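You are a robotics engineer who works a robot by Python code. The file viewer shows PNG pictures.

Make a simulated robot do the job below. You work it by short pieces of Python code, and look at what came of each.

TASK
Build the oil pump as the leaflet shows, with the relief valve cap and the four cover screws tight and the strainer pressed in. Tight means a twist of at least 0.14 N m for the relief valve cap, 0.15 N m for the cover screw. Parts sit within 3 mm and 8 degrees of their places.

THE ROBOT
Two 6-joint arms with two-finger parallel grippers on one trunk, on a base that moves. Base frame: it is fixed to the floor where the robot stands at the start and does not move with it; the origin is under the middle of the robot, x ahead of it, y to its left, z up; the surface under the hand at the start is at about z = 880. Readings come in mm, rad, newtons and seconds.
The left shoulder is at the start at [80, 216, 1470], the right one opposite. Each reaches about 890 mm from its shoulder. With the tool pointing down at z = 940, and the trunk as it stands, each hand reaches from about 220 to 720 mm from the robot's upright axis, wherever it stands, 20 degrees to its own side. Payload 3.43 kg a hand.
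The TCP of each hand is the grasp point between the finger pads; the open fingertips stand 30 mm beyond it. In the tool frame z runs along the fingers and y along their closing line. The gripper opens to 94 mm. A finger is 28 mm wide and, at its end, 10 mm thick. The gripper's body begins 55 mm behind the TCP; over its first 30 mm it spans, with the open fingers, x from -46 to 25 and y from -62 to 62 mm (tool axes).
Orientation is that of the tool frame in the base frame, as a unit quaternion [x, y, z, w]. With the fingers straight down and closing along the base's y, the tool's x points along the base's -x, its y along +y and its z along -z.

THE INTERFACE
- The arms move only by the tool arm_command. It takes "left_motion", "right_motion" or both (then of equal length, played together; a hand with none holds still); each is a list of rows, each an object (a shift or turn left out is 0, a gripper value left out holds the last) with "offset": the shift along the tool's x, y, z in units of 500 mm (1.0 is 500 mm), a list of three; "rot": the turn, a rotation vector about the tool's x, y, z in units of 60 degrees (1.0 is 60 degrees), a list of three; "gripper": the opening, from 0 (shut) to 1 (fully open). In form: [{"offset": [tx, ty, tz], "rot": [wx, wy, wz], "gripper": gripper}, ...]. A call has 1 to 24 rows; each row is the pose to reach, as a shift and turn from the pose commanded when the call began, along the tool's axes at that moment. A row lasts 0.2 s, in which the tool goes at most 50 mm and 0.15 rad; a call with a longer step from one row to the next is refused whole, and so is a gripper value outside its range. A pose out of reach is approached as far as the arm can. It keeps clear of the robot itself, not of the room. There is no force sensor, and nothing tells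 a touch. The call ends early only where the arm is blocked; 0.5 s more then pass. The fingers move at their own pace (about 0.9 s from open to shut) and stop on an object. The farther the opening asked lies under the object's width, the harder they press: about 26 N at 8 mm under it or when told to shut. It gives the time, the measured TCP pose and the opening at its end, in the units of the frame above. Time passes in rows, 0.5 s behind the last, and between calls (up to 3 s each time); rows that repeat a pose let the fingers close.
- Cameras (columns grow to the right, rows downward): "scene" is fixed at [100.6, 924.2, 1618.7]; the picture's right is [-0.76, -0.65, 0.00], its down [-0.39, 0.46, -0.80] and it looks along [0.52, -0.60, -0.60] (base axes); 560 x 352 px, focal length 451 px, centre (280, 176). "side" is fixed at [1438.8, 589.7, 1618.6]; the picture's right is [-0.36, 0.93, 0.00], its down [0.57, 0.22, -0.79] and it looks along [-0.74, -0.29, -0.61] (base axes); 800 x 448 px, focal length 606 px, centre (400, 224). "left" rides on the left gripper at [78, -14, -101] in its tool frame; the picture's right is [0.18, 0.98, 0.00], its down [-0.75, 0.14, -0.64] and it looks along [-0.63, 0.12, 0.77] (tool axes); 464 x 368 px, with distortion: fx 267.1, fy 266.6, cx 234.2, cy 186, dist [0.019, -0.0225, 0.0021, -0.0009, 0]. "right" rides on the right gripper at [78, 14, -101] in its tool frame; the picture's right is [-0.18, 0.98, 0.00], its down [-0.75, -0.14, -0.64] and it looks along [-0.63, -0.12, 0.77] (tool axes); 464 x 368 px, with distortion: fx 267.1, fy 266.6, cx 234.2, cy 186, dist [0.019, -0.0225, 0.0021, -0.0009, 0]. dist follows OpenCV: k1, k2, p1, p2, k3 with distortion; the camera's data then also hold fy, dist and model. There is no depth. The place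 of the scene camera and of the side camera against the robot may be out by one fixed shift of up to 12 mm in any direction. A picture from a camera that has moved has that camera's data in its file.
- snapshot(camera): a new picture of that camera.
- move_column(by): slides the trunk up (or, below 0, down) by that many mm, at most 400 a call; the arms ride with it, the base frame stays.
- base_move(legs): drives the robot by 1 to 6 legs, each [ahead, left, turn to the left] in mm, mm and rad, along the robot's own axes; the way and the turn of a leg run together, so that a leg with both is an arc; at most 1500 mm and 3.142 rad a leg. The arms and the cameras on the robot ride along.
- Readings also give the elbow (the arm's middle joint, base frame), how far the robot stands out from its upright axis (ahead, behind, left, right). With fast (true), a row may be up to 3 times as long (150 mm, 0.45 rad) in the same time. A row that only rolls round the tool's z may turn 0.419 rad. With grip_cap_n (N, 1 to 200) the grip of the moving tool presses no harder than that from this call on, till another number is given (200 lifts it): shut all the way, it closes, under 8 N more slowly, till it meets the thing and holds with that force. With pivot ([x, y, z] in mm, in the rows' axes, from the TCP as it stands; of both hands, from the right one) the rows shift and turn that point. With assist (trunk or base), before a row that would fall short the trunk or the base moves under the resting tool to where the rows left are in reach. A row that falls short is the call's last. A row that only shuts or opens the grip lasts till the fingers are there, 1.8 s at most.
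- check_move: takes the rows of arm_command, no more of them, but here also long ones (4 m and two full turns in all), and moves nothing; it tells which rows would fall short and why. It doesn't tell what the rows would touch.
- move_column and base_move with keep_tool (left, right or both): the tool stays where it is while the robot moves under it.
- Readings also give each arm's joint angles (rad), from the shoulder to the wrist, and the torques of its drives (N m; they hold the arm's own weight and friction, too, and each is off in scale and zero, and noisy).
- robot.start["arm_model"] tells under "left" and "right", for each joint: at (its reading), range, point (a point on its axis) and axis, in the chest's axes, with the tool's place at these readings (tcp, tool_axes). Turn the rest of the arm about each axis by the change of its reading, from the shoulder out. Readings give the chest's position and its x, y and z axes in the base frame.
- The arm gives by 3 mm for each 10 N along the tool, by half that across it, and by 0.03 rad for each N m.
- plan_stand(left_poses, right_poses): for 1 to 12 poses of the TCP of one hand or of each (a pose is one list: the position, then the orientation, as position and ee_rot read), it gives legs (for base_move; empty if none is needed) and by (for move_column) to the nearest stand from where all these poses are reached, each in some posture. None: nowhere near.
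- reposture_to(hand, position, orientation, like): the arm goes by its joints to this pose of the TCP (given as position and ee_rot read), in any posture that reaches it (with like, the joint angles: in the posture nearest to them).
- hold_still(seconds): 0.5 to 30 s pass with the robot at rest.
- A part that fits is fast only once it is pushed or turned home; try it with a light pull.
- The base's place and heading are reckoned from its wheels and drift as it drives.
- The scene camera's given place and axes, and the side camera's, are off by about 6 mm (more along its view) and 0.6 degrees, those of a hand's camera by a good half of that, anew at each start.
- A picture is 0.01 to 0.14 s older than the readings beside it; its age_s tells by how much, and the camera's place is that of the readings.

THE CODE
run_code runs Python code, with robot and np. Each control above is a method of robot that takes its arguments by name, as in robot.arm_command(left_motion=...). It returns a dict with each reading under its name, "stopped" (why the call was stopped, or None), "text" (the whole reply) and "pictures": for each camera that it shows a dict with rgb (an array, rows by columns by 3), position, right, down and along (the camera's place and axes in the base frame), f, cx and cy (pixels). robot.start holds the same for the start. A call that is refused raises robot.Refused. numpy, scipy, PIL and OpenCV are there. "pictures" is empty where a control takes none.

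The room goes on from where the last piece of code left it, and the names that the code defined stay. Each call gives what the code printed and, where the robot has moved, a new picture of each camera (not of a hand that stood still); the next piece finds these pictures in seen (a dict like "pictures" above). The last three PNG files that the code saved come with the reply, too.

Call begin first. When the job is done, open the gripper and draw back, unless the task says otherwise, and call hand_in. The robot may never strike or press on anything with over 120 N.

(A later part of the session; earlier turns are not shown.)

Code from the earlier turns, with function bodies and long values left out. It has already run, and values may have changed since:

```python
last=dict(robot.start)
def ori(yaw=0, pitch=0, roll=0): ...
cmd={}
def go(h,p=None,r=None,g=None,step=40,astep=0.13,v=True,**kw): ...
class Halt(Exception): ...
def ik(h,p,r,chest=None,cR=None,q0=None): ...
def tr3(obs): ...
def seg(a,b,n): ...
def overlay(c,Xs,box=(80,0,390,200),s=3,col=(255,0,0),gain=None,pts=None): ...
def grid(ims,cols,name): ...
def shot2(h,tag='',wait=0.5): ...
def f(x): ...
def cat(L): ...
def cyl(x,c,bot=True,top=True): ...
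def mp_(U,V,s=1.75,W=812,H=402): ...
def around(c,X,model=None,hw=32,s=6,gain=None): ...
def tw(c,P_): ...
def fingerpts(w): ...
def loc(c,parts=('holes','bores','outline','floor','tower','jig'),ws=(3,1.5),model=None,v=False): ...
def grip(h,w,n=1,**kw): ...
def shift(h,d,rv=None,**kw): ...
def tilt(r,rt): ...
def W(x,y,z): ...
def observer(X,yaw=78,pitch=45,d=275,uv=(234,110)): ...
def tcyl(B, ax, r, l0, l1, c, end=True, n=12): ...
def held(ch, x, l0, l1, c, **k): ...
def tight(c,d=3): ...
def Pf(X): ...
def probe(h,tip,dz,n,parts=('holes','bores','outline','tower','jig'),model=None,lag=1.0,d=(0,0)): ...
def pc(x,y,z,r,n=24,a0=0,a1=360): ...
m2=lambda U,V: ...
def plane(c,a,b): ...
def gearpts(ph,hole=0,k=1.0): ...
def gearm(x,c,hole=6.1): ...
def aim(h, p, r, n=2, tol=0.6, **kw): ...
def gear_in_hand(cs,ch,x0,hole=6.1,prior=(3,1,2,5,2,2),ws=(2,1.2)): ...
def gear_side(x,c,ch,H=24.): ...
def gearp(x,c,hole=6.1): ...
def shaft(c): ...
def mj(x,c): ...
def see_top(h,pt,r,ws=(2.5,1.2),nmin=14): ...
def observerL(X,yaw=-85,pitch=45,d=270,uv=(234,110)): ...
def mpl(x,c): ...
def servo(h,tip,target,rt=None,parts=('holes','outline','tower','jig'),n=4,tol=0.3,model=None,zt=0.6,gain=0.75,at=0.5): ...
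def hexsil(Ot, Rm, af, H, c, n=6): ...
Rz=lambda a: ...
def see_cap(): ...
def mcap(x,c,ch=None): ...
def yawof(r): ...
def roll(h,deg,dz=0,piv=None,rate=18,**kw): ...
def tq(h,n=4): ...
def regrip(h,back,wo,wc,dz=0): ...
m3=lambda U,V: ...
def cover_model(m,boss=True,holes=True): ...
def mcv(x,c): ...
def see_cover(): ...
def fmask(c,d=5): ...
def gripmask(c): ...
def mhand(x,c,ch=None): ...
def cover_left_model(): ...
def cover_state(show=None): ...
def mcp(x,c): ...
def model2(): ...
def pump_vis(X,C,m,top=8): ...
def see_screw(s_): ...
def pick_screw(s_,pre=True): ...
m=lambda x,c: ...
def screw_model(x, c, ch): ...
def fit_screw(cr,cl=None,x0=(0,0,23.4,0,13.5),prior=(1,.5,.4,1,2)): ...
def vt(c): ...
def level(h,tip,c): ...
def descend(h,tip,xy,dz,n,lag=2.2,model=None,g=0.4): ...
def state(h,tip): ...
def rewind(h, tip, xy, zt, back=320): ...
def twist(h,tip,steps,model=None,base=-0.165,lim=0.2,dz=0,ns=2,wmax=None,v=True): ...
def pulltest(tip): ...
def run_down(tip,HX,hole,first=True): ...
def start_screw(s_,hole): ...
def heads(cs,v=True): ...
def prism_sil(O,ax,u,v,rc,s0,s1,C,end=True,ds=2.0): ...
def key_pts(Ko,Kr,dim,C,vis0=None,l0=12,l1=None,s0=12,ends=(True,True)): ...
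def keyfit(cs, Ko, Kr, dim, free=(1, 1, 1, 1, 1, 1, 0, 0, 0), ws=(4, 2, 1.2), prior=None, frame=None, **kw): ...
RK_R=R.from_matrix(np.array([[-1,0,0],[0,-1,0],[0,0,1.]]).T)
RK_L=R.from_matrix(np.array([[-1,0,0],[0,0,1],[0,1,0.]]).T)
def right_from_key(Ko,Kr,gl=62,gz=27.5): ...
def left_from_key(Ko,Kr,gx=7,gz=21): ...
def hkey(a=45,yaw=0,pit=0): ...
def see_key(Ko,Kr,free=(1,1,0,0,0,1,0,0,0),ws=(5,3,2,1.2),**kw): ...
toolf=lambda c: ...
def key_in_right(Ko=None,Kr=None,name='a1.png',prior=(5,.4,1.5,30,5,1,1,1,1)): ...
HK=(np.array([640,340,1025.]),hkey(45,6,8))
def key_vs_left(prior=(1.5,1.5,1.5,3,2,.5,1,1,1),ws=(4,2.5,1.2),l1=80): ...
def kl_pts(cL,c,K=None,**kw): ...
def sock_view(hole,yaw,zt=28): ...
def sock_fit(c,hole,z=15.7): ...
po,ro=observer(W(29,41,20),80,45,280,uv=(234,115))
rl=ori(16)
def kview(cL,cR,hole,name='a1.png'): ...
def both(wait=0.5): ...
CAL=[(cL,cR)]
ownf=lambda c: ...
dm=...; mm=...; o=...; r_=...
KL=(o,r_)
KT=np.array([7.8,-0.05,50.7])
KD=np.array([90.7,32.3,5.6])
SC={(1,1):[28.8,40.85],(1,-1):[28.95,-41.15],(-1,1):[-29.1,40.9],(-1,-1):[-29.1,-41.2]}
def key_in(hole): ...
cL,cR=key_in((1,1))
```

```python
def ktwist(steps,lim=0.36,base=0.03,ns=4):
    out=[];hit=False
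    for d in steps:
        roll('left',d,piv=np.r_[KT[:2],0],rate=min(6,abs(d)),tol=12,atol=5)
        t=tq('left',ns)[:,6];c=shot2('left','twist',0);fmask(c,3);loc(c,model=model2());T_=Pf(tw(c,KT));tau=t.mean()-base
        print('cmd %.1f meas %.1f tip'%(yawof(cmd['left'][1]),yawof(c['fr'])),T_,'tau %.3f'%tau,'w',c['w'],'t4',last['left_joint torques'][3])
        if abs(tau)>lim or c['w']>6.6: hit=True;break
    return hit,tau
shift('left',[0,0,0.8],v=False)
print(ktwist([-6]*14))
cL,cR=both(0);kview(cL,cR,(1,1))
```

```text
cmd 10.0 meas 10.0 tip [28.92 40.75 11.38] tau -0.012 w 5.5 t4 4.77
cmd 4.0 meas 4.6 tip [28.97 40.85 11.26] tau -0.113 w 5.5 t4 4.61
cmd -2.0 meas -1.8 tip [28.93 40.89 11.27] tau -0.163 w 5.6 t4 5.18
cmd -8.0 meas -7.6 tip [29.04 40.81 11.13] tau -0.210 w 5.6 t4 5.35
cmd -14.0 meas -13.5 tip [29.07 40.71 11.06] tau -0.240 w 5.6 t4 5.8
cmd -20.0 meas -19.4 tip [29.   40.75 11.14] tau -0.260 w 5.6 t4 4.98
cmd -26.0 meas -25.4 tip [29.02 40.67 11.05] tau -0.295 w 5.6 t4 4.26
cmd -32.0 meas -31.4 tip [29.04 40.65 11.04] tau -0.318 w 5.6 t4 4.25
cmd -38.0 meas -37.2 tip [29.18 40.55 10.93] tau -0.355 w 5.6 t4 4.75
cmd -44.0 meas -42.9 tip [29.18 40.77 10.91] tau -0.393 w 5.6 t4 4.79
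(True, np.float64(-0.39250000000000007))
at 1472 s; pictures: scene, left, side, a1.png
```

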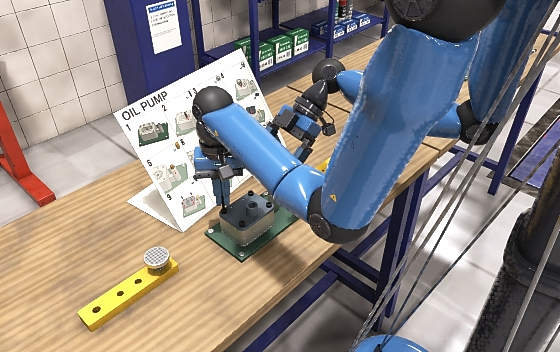

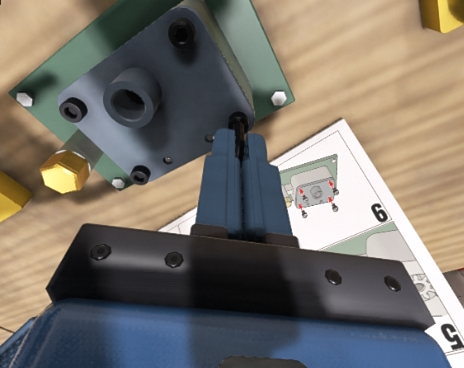

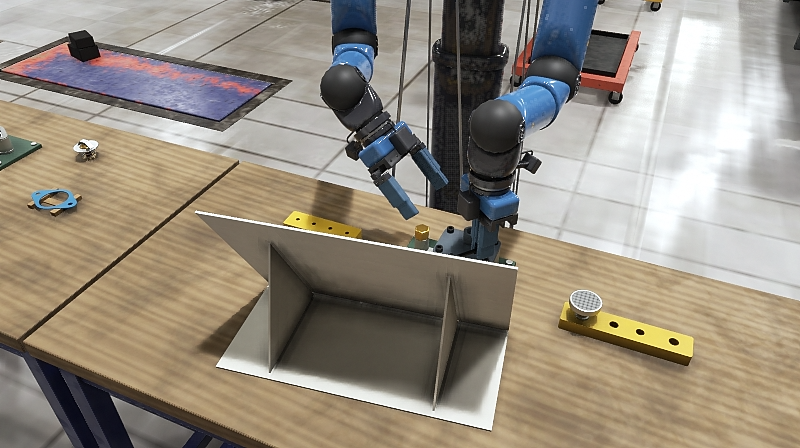

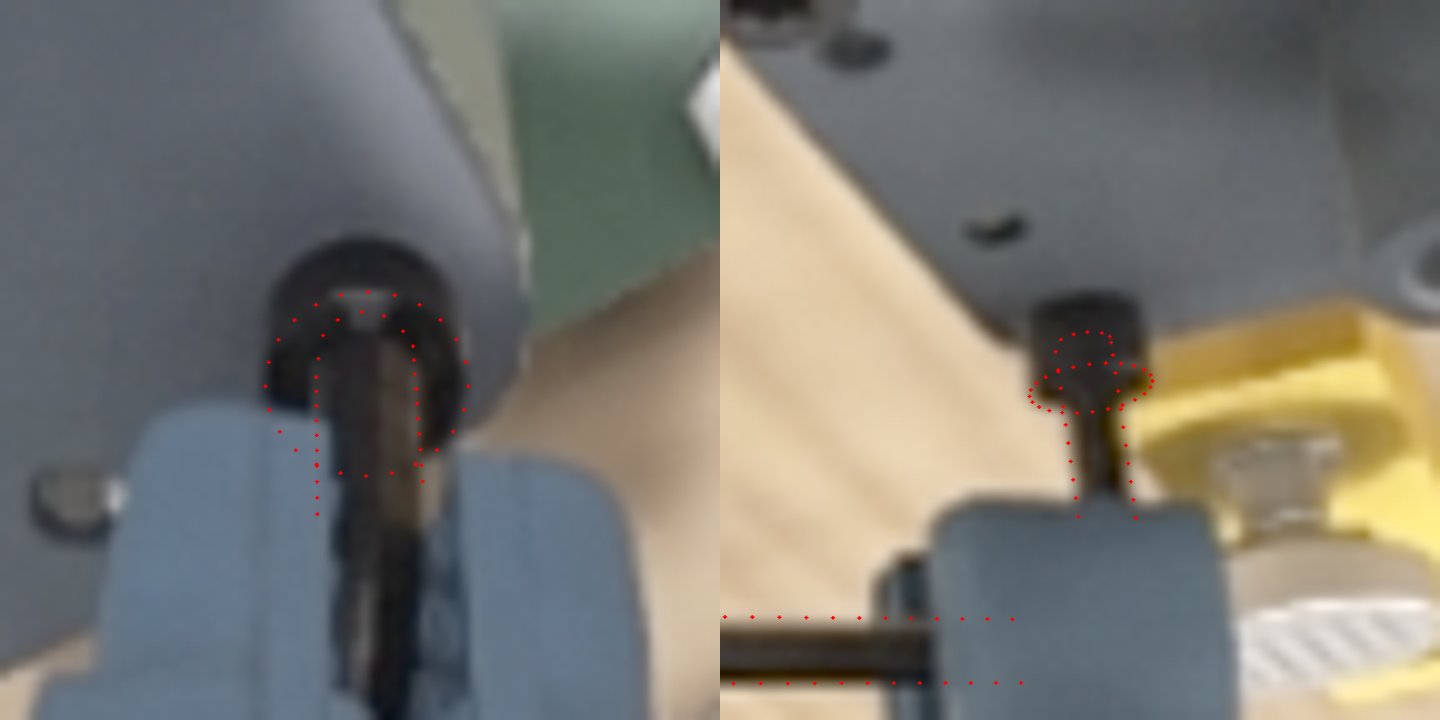

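```python
def key_out(z=39):
    roll('left',2.5,piv=np.r_[KT[:2],0],tol=12);print('relaxed tau',tq('left',4)[:,6].mean()-0.03)
    shift('left',[0,0,9],step=3,v=False);c,T_=state('left',KT);print('out',T_,c['w'])
    shift('left',[0,0,z-T_[2]],step=10,v=False)
def key_over(hole,yaw,z=39):
    rl=ori(yaw);go('left',W(*SC[hole],z)-rl.apply(KT),rl,step=25,v=False);go('left',W(*SC[hole],25)-rl.apply(KT),rl,step=10,v=False)
def key_check():
    global KL,KT
    cL,cR=both();o,r_,dm,mm=keyfit([cR],*KL,KD,free=(1,1,1,0,0,1,0,0,0),frame=ownf,ws=(2,1.2),prior=(1,.3,1,1,1,2,1,1,1),l0=28,s0=14);t=o+r_.apply([0,KD[1],0]);print('  tip',t);return t
for h_ in SC: print(h_,ik('left',W(*SC[h_],39)-ori(0).apply(KT),ori(0)))
TT={(1,1):0.39}
key_out()
po,ro=observer(W(-29,-41,20),80,45,290,uv=(234,115));print(Pf(po));go('right',po,ro,step=25)
key_over((-1,-1),12.3);key_check()
```

```text
(1, 1) (array([-0.2 ,  0.18,  1.77,  0.  , -1.95,  0.09]), np.float64(2.584255137950299e-13))
(1, -1) (array([-0.39,  0.21,  1.73,  0.  , -1.94,  0.28]), np.float64(1.3635101715865902e-13))
(-1, 1) (array([-0.21,  0.02,  1.96,  0.  , -1.98,  0.1 ]), np.float64(1.814789869506132e-12))
(-1, -1) (array([-0.43,  0.06,  1.92,  0.  , -1.98,  0.32]), np.float64(8.13338206729004e-10))
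relaxed tau -0.065
out [29.88 40.86 18.  ] 5.4
[ -60.12 -187.66  105.29]
right at [ 575.3  220.5 1047.5] err [-2.65  0.88  3.93] aerr [-0.04 -0.19  0.09] w 94.0 q [0.0, -0.347, 0.0, 2.175, 0.745, -1.557, -1.196] t 1479.1
keyfit [-0.19 -0.1  -0.2   0.15] 90 0.08
  tip [ 7.73 -0.17 50.42]
at 1482 s; pictures: scene, right, left, side
```

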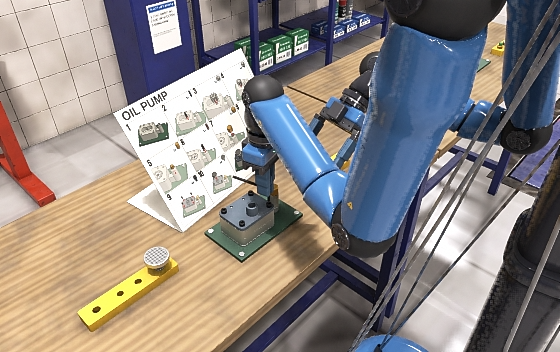

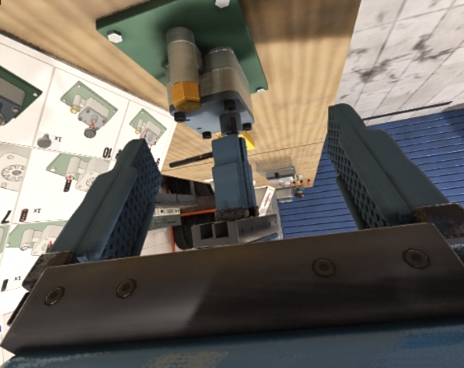

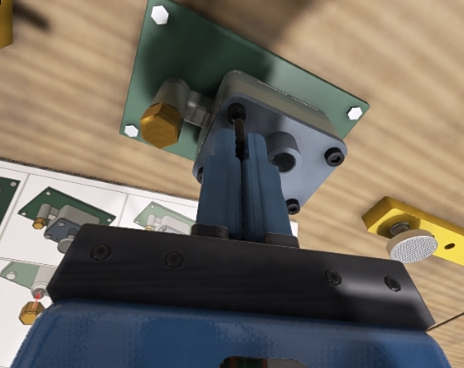

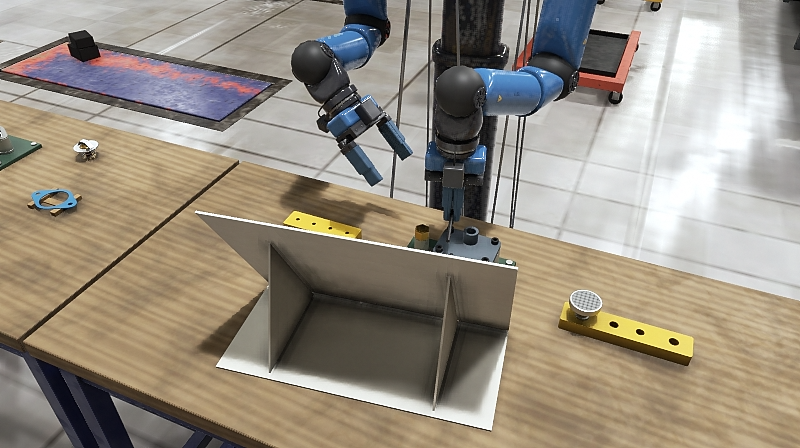

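```python
def do_screw(hole,n=16):
    cL,cR=key_in(hole);z=Pf(tw(cL,KT))[2]
    if z>13: print('not in',z);return
    shift('left',[0,0,0.8],v=False);hit,tau=ktwist([-6]*n);TT[hole]=-tau
    cL,cR=both(0);kview(cL,cR,hole);return hit
print(do_screw((-1,-1)))
```

```text
tip [-29.69 -39.87  25.29] tilt [-0. -0. -0.]
 tip [-28.96 -40.56  19.05] tilt [-0. -0. -0.]
 tip [-28.81 -40.53  17.64] tilt [-0. -0. -0.]
 tip [-29.47 -41.27  17.31] tilt [-0. -0. -0.]
 tip [-29.28 -41.33  17.97] tilt [-0. -0. -0.]
tilt [0.25 0.02 0.  ] yaw 12.163333060690466
 tip [-29.02 -41.2   17.24] lag 0.50 tilt [0.17 0.04] w 5.4 t4 6.36
 tip [-28.87 -41.27  15.85] lag 0.31 tilt [0.23 0.07] w 5.4 t4 6.32
 tip [-29.02 -40.61  15.23] lag 0.89 tilt [0.1  0.06] w 5.4 t4 6.38
 tip [-29.07 -40.98  13.95] lag 0.81 tilt [ 0.19 -0.1 ] w 5.4 t4 6.1
 tip [-29.13 -41.01  12.56] lag 0.62 tilt [0.2  0.03] w 5.4 t4 6.28
 tip [-27.49 -40.98  11.15] lag 0.40 tilt [ 0.16 -0.05] w 5.4 t4 6.48
 tip [-27.48 -40.68  11.15] lag 1.61 tilt [-0.06 -0.11] w 5.4 t4 5.7
 tip [-28.96 -40.84  10.88] lag 2.53 tilt [ 0.09 -0.22] w 5.4 t4 4.82
cmd 6.3 meas 6.6 tip [-28.88 -41.    10.77] tau -0.070 w 5.4 t4 5.81
cmd 0.3 meas 0.6 tip [-28.91 -41.01  10.72] tau -0.170 w 5.4 t4 5.45
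cmd -5.7 meas -5.2 tip [-28.98 -41.11  10.83] tau -0.170 w 5.5 t4 4.6
cmd -11.7 meas -11.4 tip [-28.96 -41.19  10.88] tau -0.165 w 5.5 t4 4.93
cmd -17.7 meas -17.2 tip [-28.98 -41.25  10.89] tau -0.255 w 5.5 t4 4.67
cmd -23.7 meas -22.9 tip [-29.01 -41.2   11.  ] tau -0.297 w 5.5 t4 4.82
cmd -29.7 meas -29.1 tip [-29.   -41.22  10.99] tau -0.260 w 5.3 t4 4.76
cmd -35.7 meas -35.2 tip [-28.95 -41.25  10.92] tau -0.312 w 5.4 t4 4.86
cmd -41.7 meas -41.1 tip [-29.07 -41.34  10.97] tau -0.350 w 5.4 t4 4.44
cmd -47.7 meas -47.0 tip [-29.09 -41.3   10.99] tau -0.385 w 5.4 t4 4.94
True
at 1521 s; pictures: scene, left, side, a1.png
```

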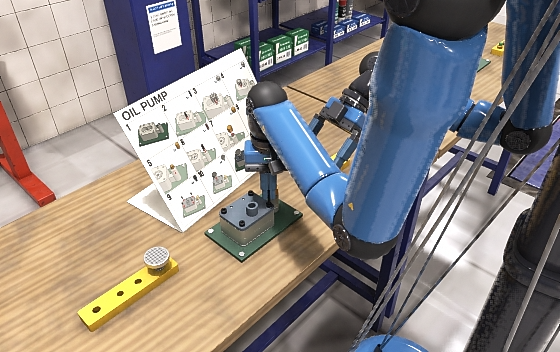

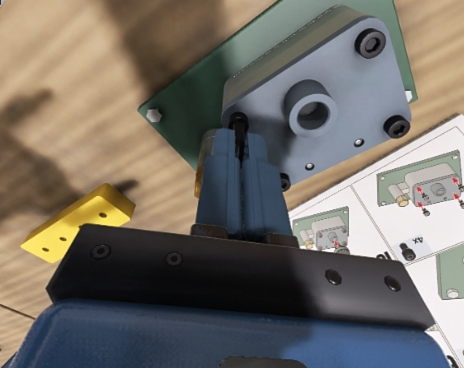

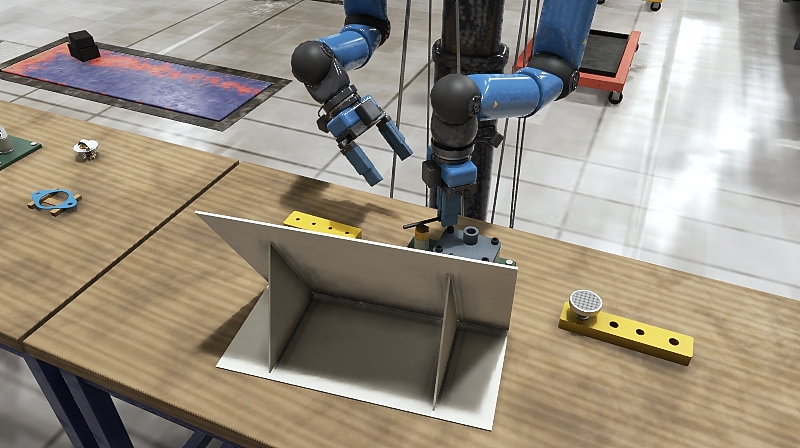

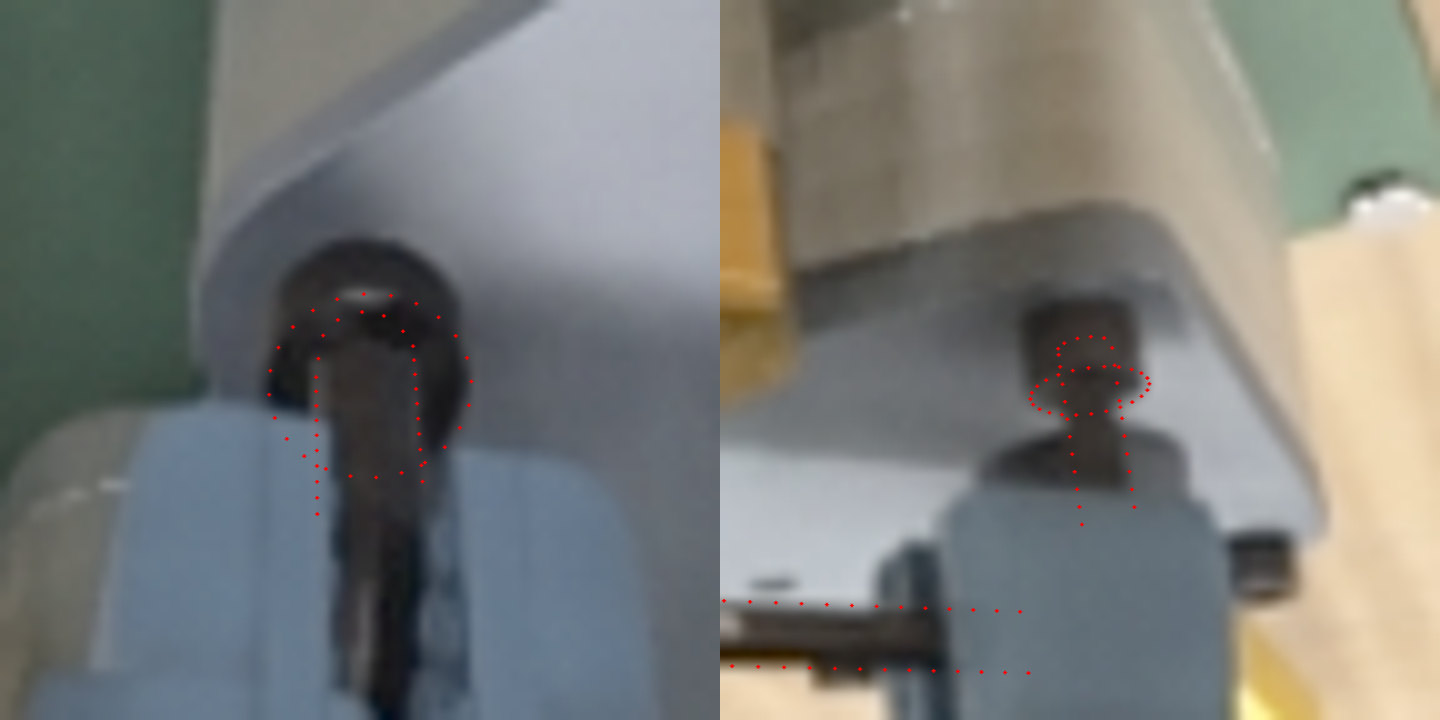

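```python
key_out();key_over((1,-1),7.3);t=key_check()
print(do_screw((1,-1)))
```

```text
relaxed tau -0.0525
out [-29.35 -41.28  18.62] 5.2
keyfit [-0.32  0.   -0.42 -0.01] 35 0.06
  tip [ 7.51 -0.06 50.2 ]
 tip [ 27.75 -38.89  24.88] tilt [-0. -0. -0.]
 tip [ 28.63 -41.08  18.82] tilt [-0. -0. -0.]
 tip [ 28.84 -40.96  18.45] tilt [-0. -0. -0.]
tilt [ 0.04 -0.03  0.  ] yaw 7.275212975883393
 tip [ 28.9  -41.09  17.21] lag -0.04 tilt [ 0.07 -0.05] w 5.2 t4 6.35
 tip [ 29.59 -41.44  16.26] lag 0.21 tilt [ 0.11 -0.04] w 5.2 t4 6.32
 tip [ 28.79 -41.71  15.23] lag 0.38 tilt [ 0.08 -0.06] w 5.2 t4 6.28
 tip [ 28.98 -41.52  13.96] lag 0.31 tilt [ 0.15 -0.11] w 5.2 t4 6.4
 tip [ 29.03 -41.45  12.59] lag 0.14 tilt [0.1  0.02] w 5.2 t4 6.45
 tip [ 29.   -41.47  11.32] lag 0.07 tilt [ 0.15 -0.05] w 5.2 t4 6.74
 tip [ 29.1  -41.36  10.85] lag 0.80 tilt [ 0.11 -0.05] w 5.2 t4 6.58
 tip [ 29.09 -41.38  10.76] lag 1.91 tilt [0.07 0.09] w 5.2 t4 5.02
cmd 1.3 meas 1.4 tip [ 28.96 -41.39  10.96] tau -0.025 w 5.2 t4 5.2
cmd -4.7 meas -4.3 tip [ 28.95 -41.32  10.95] tau -0.175 w 5.3 t4 5.49
cmd -10.7 meas -10.3 tip [ 29.02 -41.26  10.87] tau -0.145 w 5.3 t4 5.47
cmd -16.7 meas -16.2 tip [ 29.16 -41.16  10.77] tau -0.173 w 5.3 t4 5.46
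cmd -22.7 meas -22.2 tip [ 29.15 -41.17  10.73] tau -0.193 w 5.3 t4 5.27
cmd -28.7 meas -28.3 tip [ 29.24 -41.17  10.62] tau -0.282 w 5.3 t4 5.56
cmd -34.7 meas -34.3 tip [ 29.18 -41.24  10.57] tau -0.300 w 5.5 t4 5.97
cmd -40.7 meas -40.0 tip [ 29.06 -41.26  10.82] tau -0.270 w 5.6 t4 5.46
cmd -46.7 meas -46.2 tip [ 28.92 -41.24  10.94] tau -0.272 w 5.5 t4 6.47
cmd -52.7 meas -51.9 tip [ 29.06 -41.25  10.78] tau -0.358 w 5.6 t4 6.78
cmd -58.7 meas -57.7 tip [ 28.98 -41.29  10.91] tau -0.440 w 5.6 t4 6.77
True
at 1570 s; pictures: scene, left, side, a1.png
```

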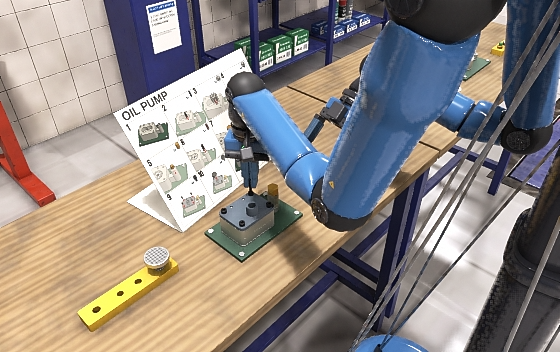

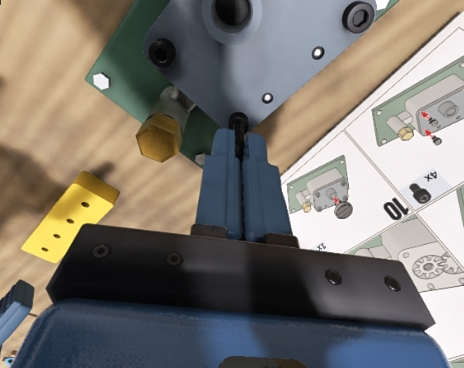

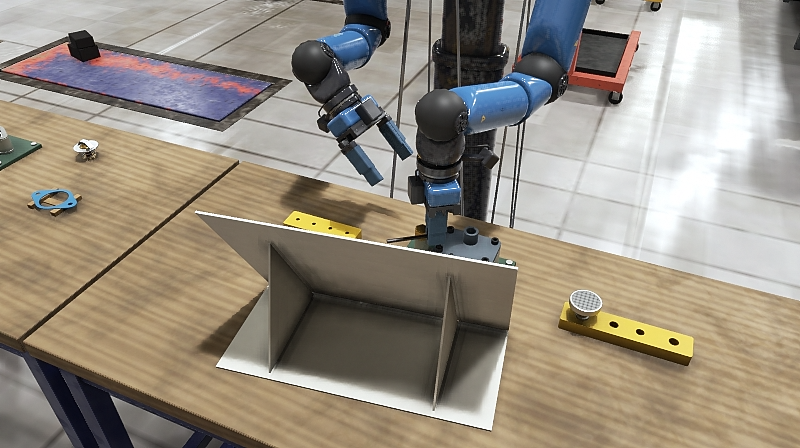

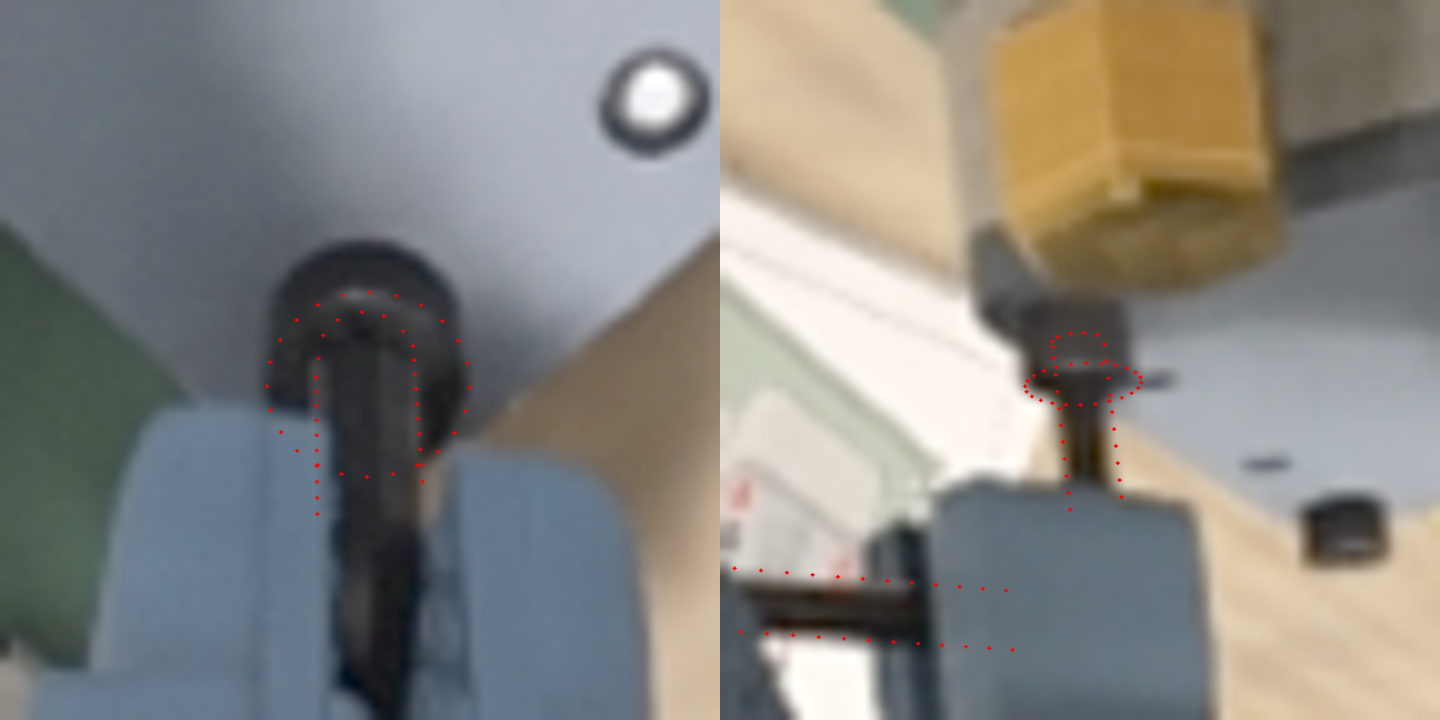

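```python
key_out();KT=np.array([7.65,-0.08,50.3]);key_over((-1,1),56.5)
print(do_screw((-1,1)))
```

```text
relaxed tau -0.1325
out [ 29.06 -41.33  10.88] 5.4
 tip [-29.35  41.91  26.23] tilt [-0. -0. -0.]
 tip [-29.42  41.96  18.78] tilt [-0. -0. -0.]
 tip [-28.56  41.2   18.59] tilt [-0. -0. -0.]
 tip [-29.12  40.71  17.96] tilt [-0. -0. -0.]
tilt [0.01 0.16 0.  ] yaw 56.350759961605156
 tip [-29.14  40.67  17.93] lag 1.19 tilt [0.01 0.17] w 5.4 t4 5.47
 tip [-29.23  40.68  16.92] lag 1.39 tilt [-0.04  0.17] w 5.4 t4 5.28
 tip [-29.18  40.66  15.69] lag 1.35 tilt [0.02 0.2 ] w 5.4 t4 5.33
 tip [-29.23  40.63  14.61] lag 1.48 tilt [-0.01  0.17] w 5.4 t4 5.14
 tip [-29.16  40.69  13.88] lag 1.94 tilt [-0.18  0.07] w 5.4 t4 4.4
not in 13.90451686734906
None
at 1588 s; pictures: scene, left, side, a1.png
```

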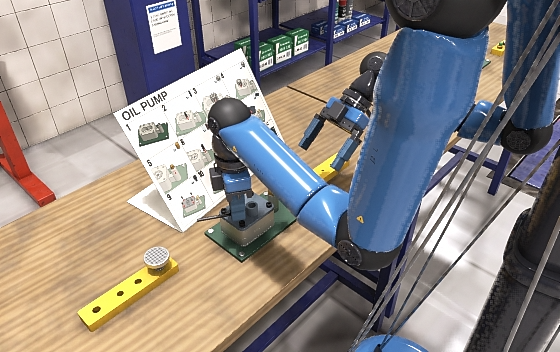

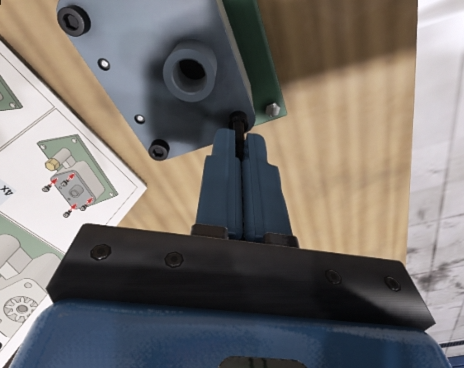

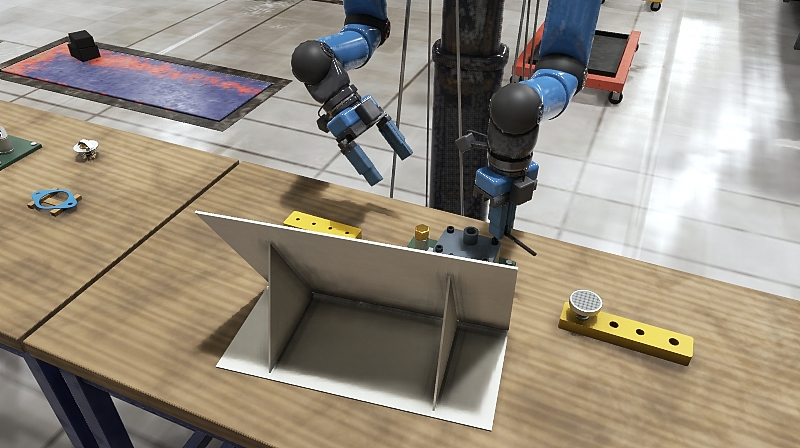

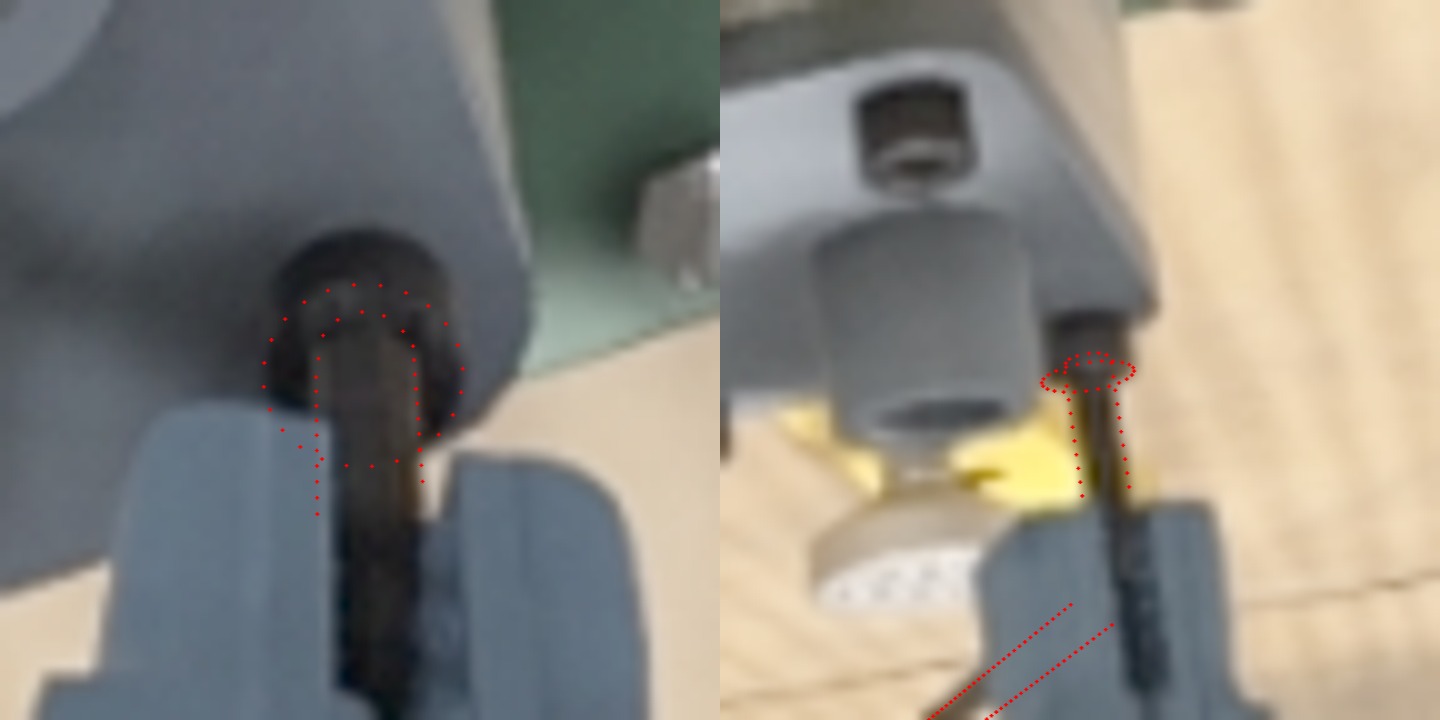

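```python
cL,cR=both()
best=[]
for dz in (0,1.5,3,4.5):
    o,r_,dm,mm=keyfit([cR],KL[0]+[0,0,dz],KL[1],KD,free=(1,0,1,0,0,1,0,0,0),frame=ownf,ws=(2,1.2),prior=(1,.3,3,1,1,4,1,1,1),l0=34,s0=14,ends=(True,False));print(dz,o,'tip',o+r_.apply([0,KD[1],0]));best.append((o,r_,mm))
grid([around(cR,tw(cL,[-20,0,35]),b[2](cR),hw=42,s=8,gain=.6) for b in (best[0],best[2])],2,'a1.png')
```

```text
keyfit [ 0.35  2.64 -0.58] 61 0.11
0 [ 8.4   0.06 20.96] tip [ 7.86 -0.07 53.25]
keyfit [ 0.37  1.34 -0.72] 61 0.13
1.5 [ 8.42  0.06 21.17] tip [ 7.8  -0.07 53.46]
keyfit [ 0.41  0.14 -0.93] 61 0.13
3 [ 8.46  0.06 21.46] tip [ 7.73 -0.07 53.75]
keyfit [ 0.5  -0.93 -1.23] 59 0.13
4.5 [ 8.55  0.06 21.89] tip [ 7.65 -0.07 54.18]
at 1588 s; pictures: scene, side, a1.png
```

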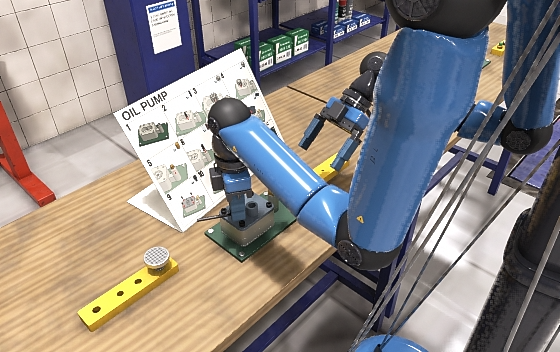

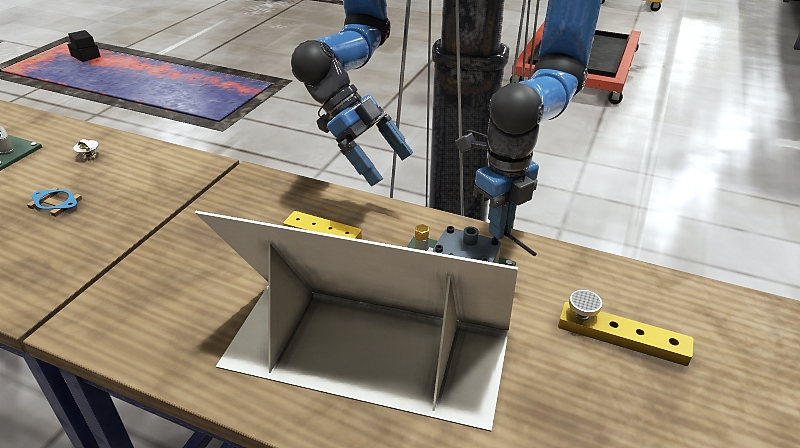

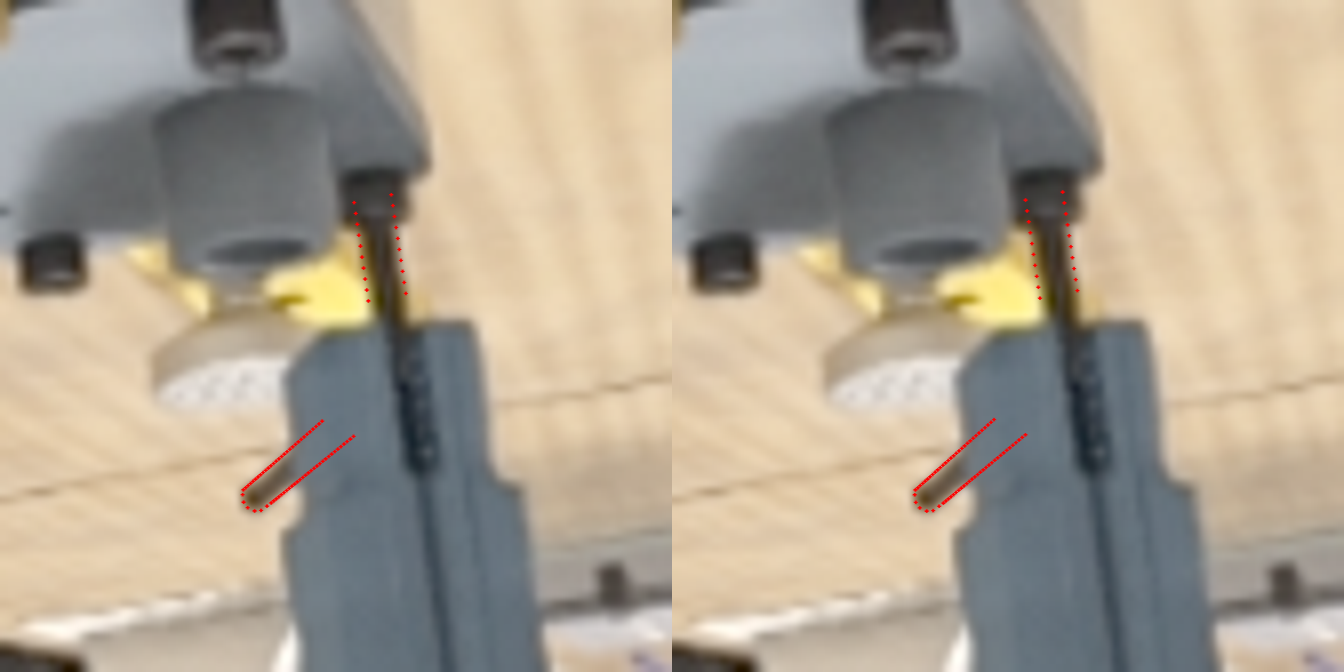

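```python
KL=best[0][:2];KT=np.array([7.8,-0.07,53.3])
shift('left',[0,0,0.6],v=False);hit,tau=ktwist([-6]*16);TT[(-1,1)]=-tau;print(TT)
cL,cR=both(0);kview(cL,cR,(-1,1))
```

```text
cmd 50.5 meas 50.8 tip [-29.29  40.59  11.1 ] tau -0.190 w 5.5 t4 4.98
cmd 44.5 meas 45.0 tip [-29.33  40.51  11.25] tau -0.228 w 5.5 t4 4.78
cmd 38.5 meas 39.0 tip [-29.3   40.59  10.92] tau -0.280 w 5.5 t4 5.15
cmd 32.5 meas 33.1 tip [-29.32  40.65  10.96] tau -0.275 w 5.5 t4 5.07
cmd 26.5 meas 27.3 tip [-29.44  40.73  11.02] tau -0.367 w 5.6 t4 5.53
{(1, 1): 0.39, (-1, -1): np.float64(0.385), (1, -1): np.float64(0.44000000000000006), (-1, 1): np.float64(0.36749999999999994)}
at 1602 s; pictures: scene, left, side, a1.png
```

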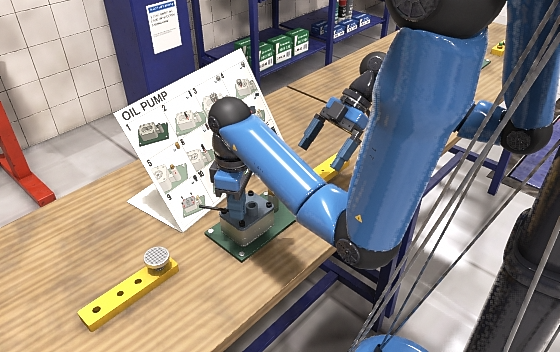

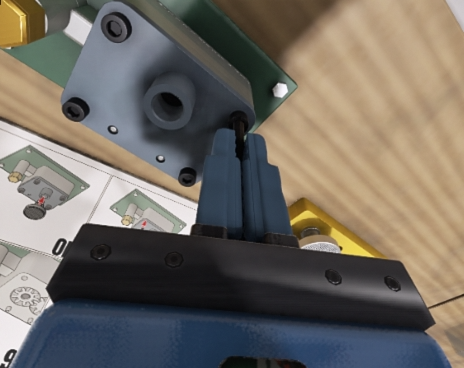

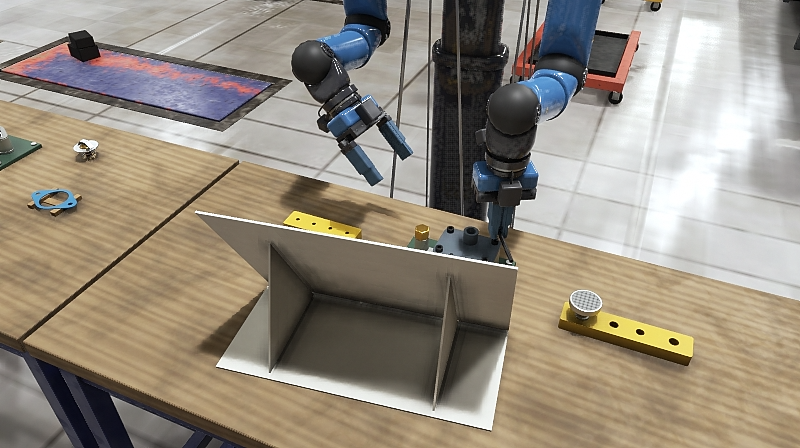

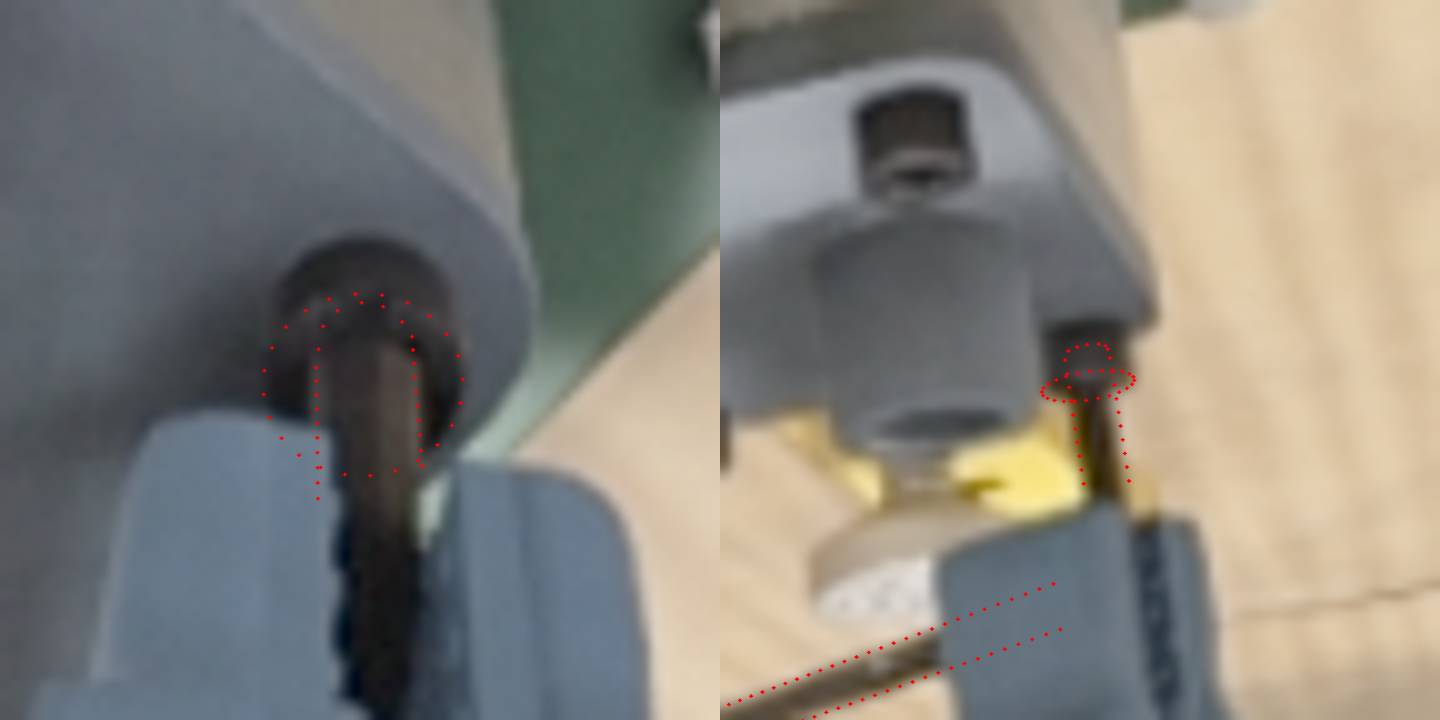

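```python
hit,tau=ktwist([-5,-5],lim=0.42,ns=6);TT[(-1,1)]=-tau
for d in (2.5,1.5):
    roll('left',d,piv=np.r_[KT[:2],0],tol=12);print('relaxed tau',tq('left',6)[:,6].mean()-0.03)
for i in range(4):
    shift('left',[0,0,2.2],v=False);c,T_=state('left',KT);print(T_,last['left_joint torques'])
    if i==2 and T_[2]<11.8: raise Halt('stuck')
```

```text
cmd 21.5 meas 22.4 tip [-29.37  40.75  10.86] tau -0.318 w 5.6 t4 5.45
cmd 16.5 meas 17.6 tip [-29.19  40.83  10.71] tau -0.410 w 5.6 t4 5.16
relaxed tau -0.07666666666666666
relaxed tau -0.008333333333333331
[-29.2   40.72  10.83] [-0.53, 8.66, -0.06, 7.36, 0.02, 0.01, 0.03]
[-29.21  40.73  13.16] [-0.57, 9.6, -0.07, 7.08, 0.04, 0.02, 0.01]
[-28.83  40.77  15.85] [-0.84, 7.62, -0.31, 6.22, 0.06, -0.08, 0.02]
[-29.53  41.52  17.97] [-0.73, 8.15, -0.03, 6.36, 0.05, -0.04, 0.01]
at 1620 s; pictures: scene, left, side
```

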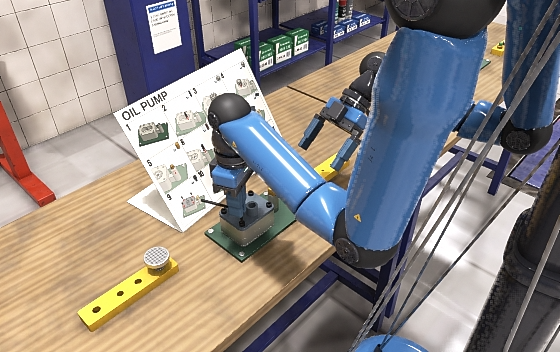

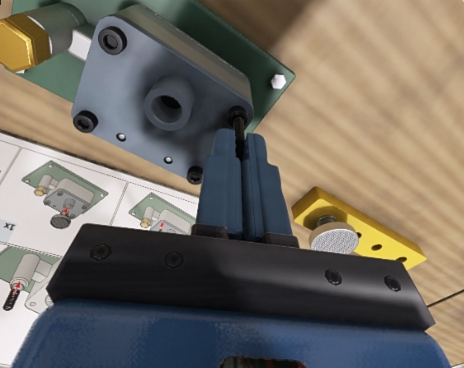

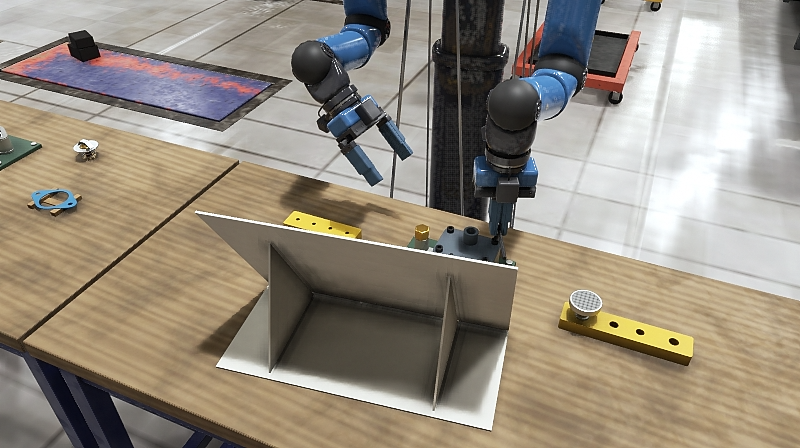

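```python
shift('left',[0,0,20],step=10,v=False);t=key_check()
cL,cR=both();o,r_,dm,mm=keyfit([cR],*KL,KD,free=(1,1,1,0,0,1,0,0,0),frame=ownf,ws=(2,1.2),prior=(1,.3,1,1,1,2,1,1,1),l0=28,s0=14);KL=(o,r_);print(KL[0],np.degrees((KL[1]*RK_L).as_rotvec()))
pR,rR=right_from_key(*HK,gl=57.3,gz=26.3)
go('right',pR-rR.apply([0,0,85]),rR,g=24/94,step=25,astep=0.1)
rL=HK[1]*KL[1].inv();pL=HK[0]-rL.apply(KL[0])
go('left',[640,440,1048],ori(5,10),step=25,astep=0.1,v=False)
go('left',pL-rL.apply([0,0,30]),rL,step=25,astep=0.1,v=False);go('left',pL,rL,step=15)
go('right',pR-rR.apply([0,0,22]),rR,step=12)
def key_vs_right():
    cL=shot2('left','key');cR=shot2('right','key',0);fmask(cL,3);fmask(cR,3)
    o=cL['mp']+cL['mr'].apply(KL[0]);r_=cL['mr']*KL[1]
    o2,r2,_,mm=keyfit([cR],o,r_,KD,ws=(4,2.5,1.2),prior=(1,1,.4,.3,.3,1,1,1,1),l0=28,s0=16)
    def sh(o,r_): return cR['mr'].inv().apply(o-cR['mp']),np.degrees((cR['mr'].inv()*r_*RK_R).as_rotvec())
    print('by poses',*sh(o,r_),' by right cam',*sh(o2,r2))
    F=np.vstack([seg(tw(cR,[-14,s_*cR['w']/2,30]),tw(cR,[14,s_*cR['w']/2,30]),12)[0] for s_ in (1,-1)])
    grid([overlay(cL,np.vstack([kl_pts(cL,cL),F]),(130,70,310,260),4,gain=.6),overlay(cR,mm(cR),(110,0,330,190),4,gain=.6)],2,'a1.png')
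    return cL,cR,sh(o2,r2),sh(o,r_)
cL,cR,A1,A0=key_vs_right()
```

```text
keyfit [-0.85 -0.03 -0.37  0.68] 94 0.11
  tip [ 7.4  -0.1  52.88]
keyfit [-0.88 -0.02 -0.43  0.74] 94 0.12
[ 7.52  0.04 20.52] [ 0.22 -0.21  0.  ]
right at [ 691.3  267.7 1115.7] err [-2.46  1.18  4.79] aerr [0.29 0.05 0.05] w 24.5 q [-0.075, 0.094, 0.0, 1.96, 0.792, -1.759, 0.297] t 1625.2
left at [ 645.5  356.1 1040.5] err [1.54 1.19 0.01] aerr [ 0.12  0.38 -0.15] w 5.4 q [-0.059, -0.051, 0.0, 1.888, 0.771, -1.632, 0.129] t 1629.4
right at [ 693.6  312.7 1069.8] err [-1.67  1.23  3.  ] aerr [ 0.18 -0.05  0.25] w 24.5 q [-0.192, 0.091, 0.0, 1.813, 0.744, -1.578, 0.267] t 1630.9
keyfit [ 0.35 -0.55  1.11  0.01  0.08  0.05] 96 0.13
by poses [55.85 -1.19 50.72] [0.04 0.15 0.56]  by right cam [55.4  -0.86 49.56] [0.04 0.07 0.61]
at 1631 s; pictures: scene, right, left, side, a1.png
```

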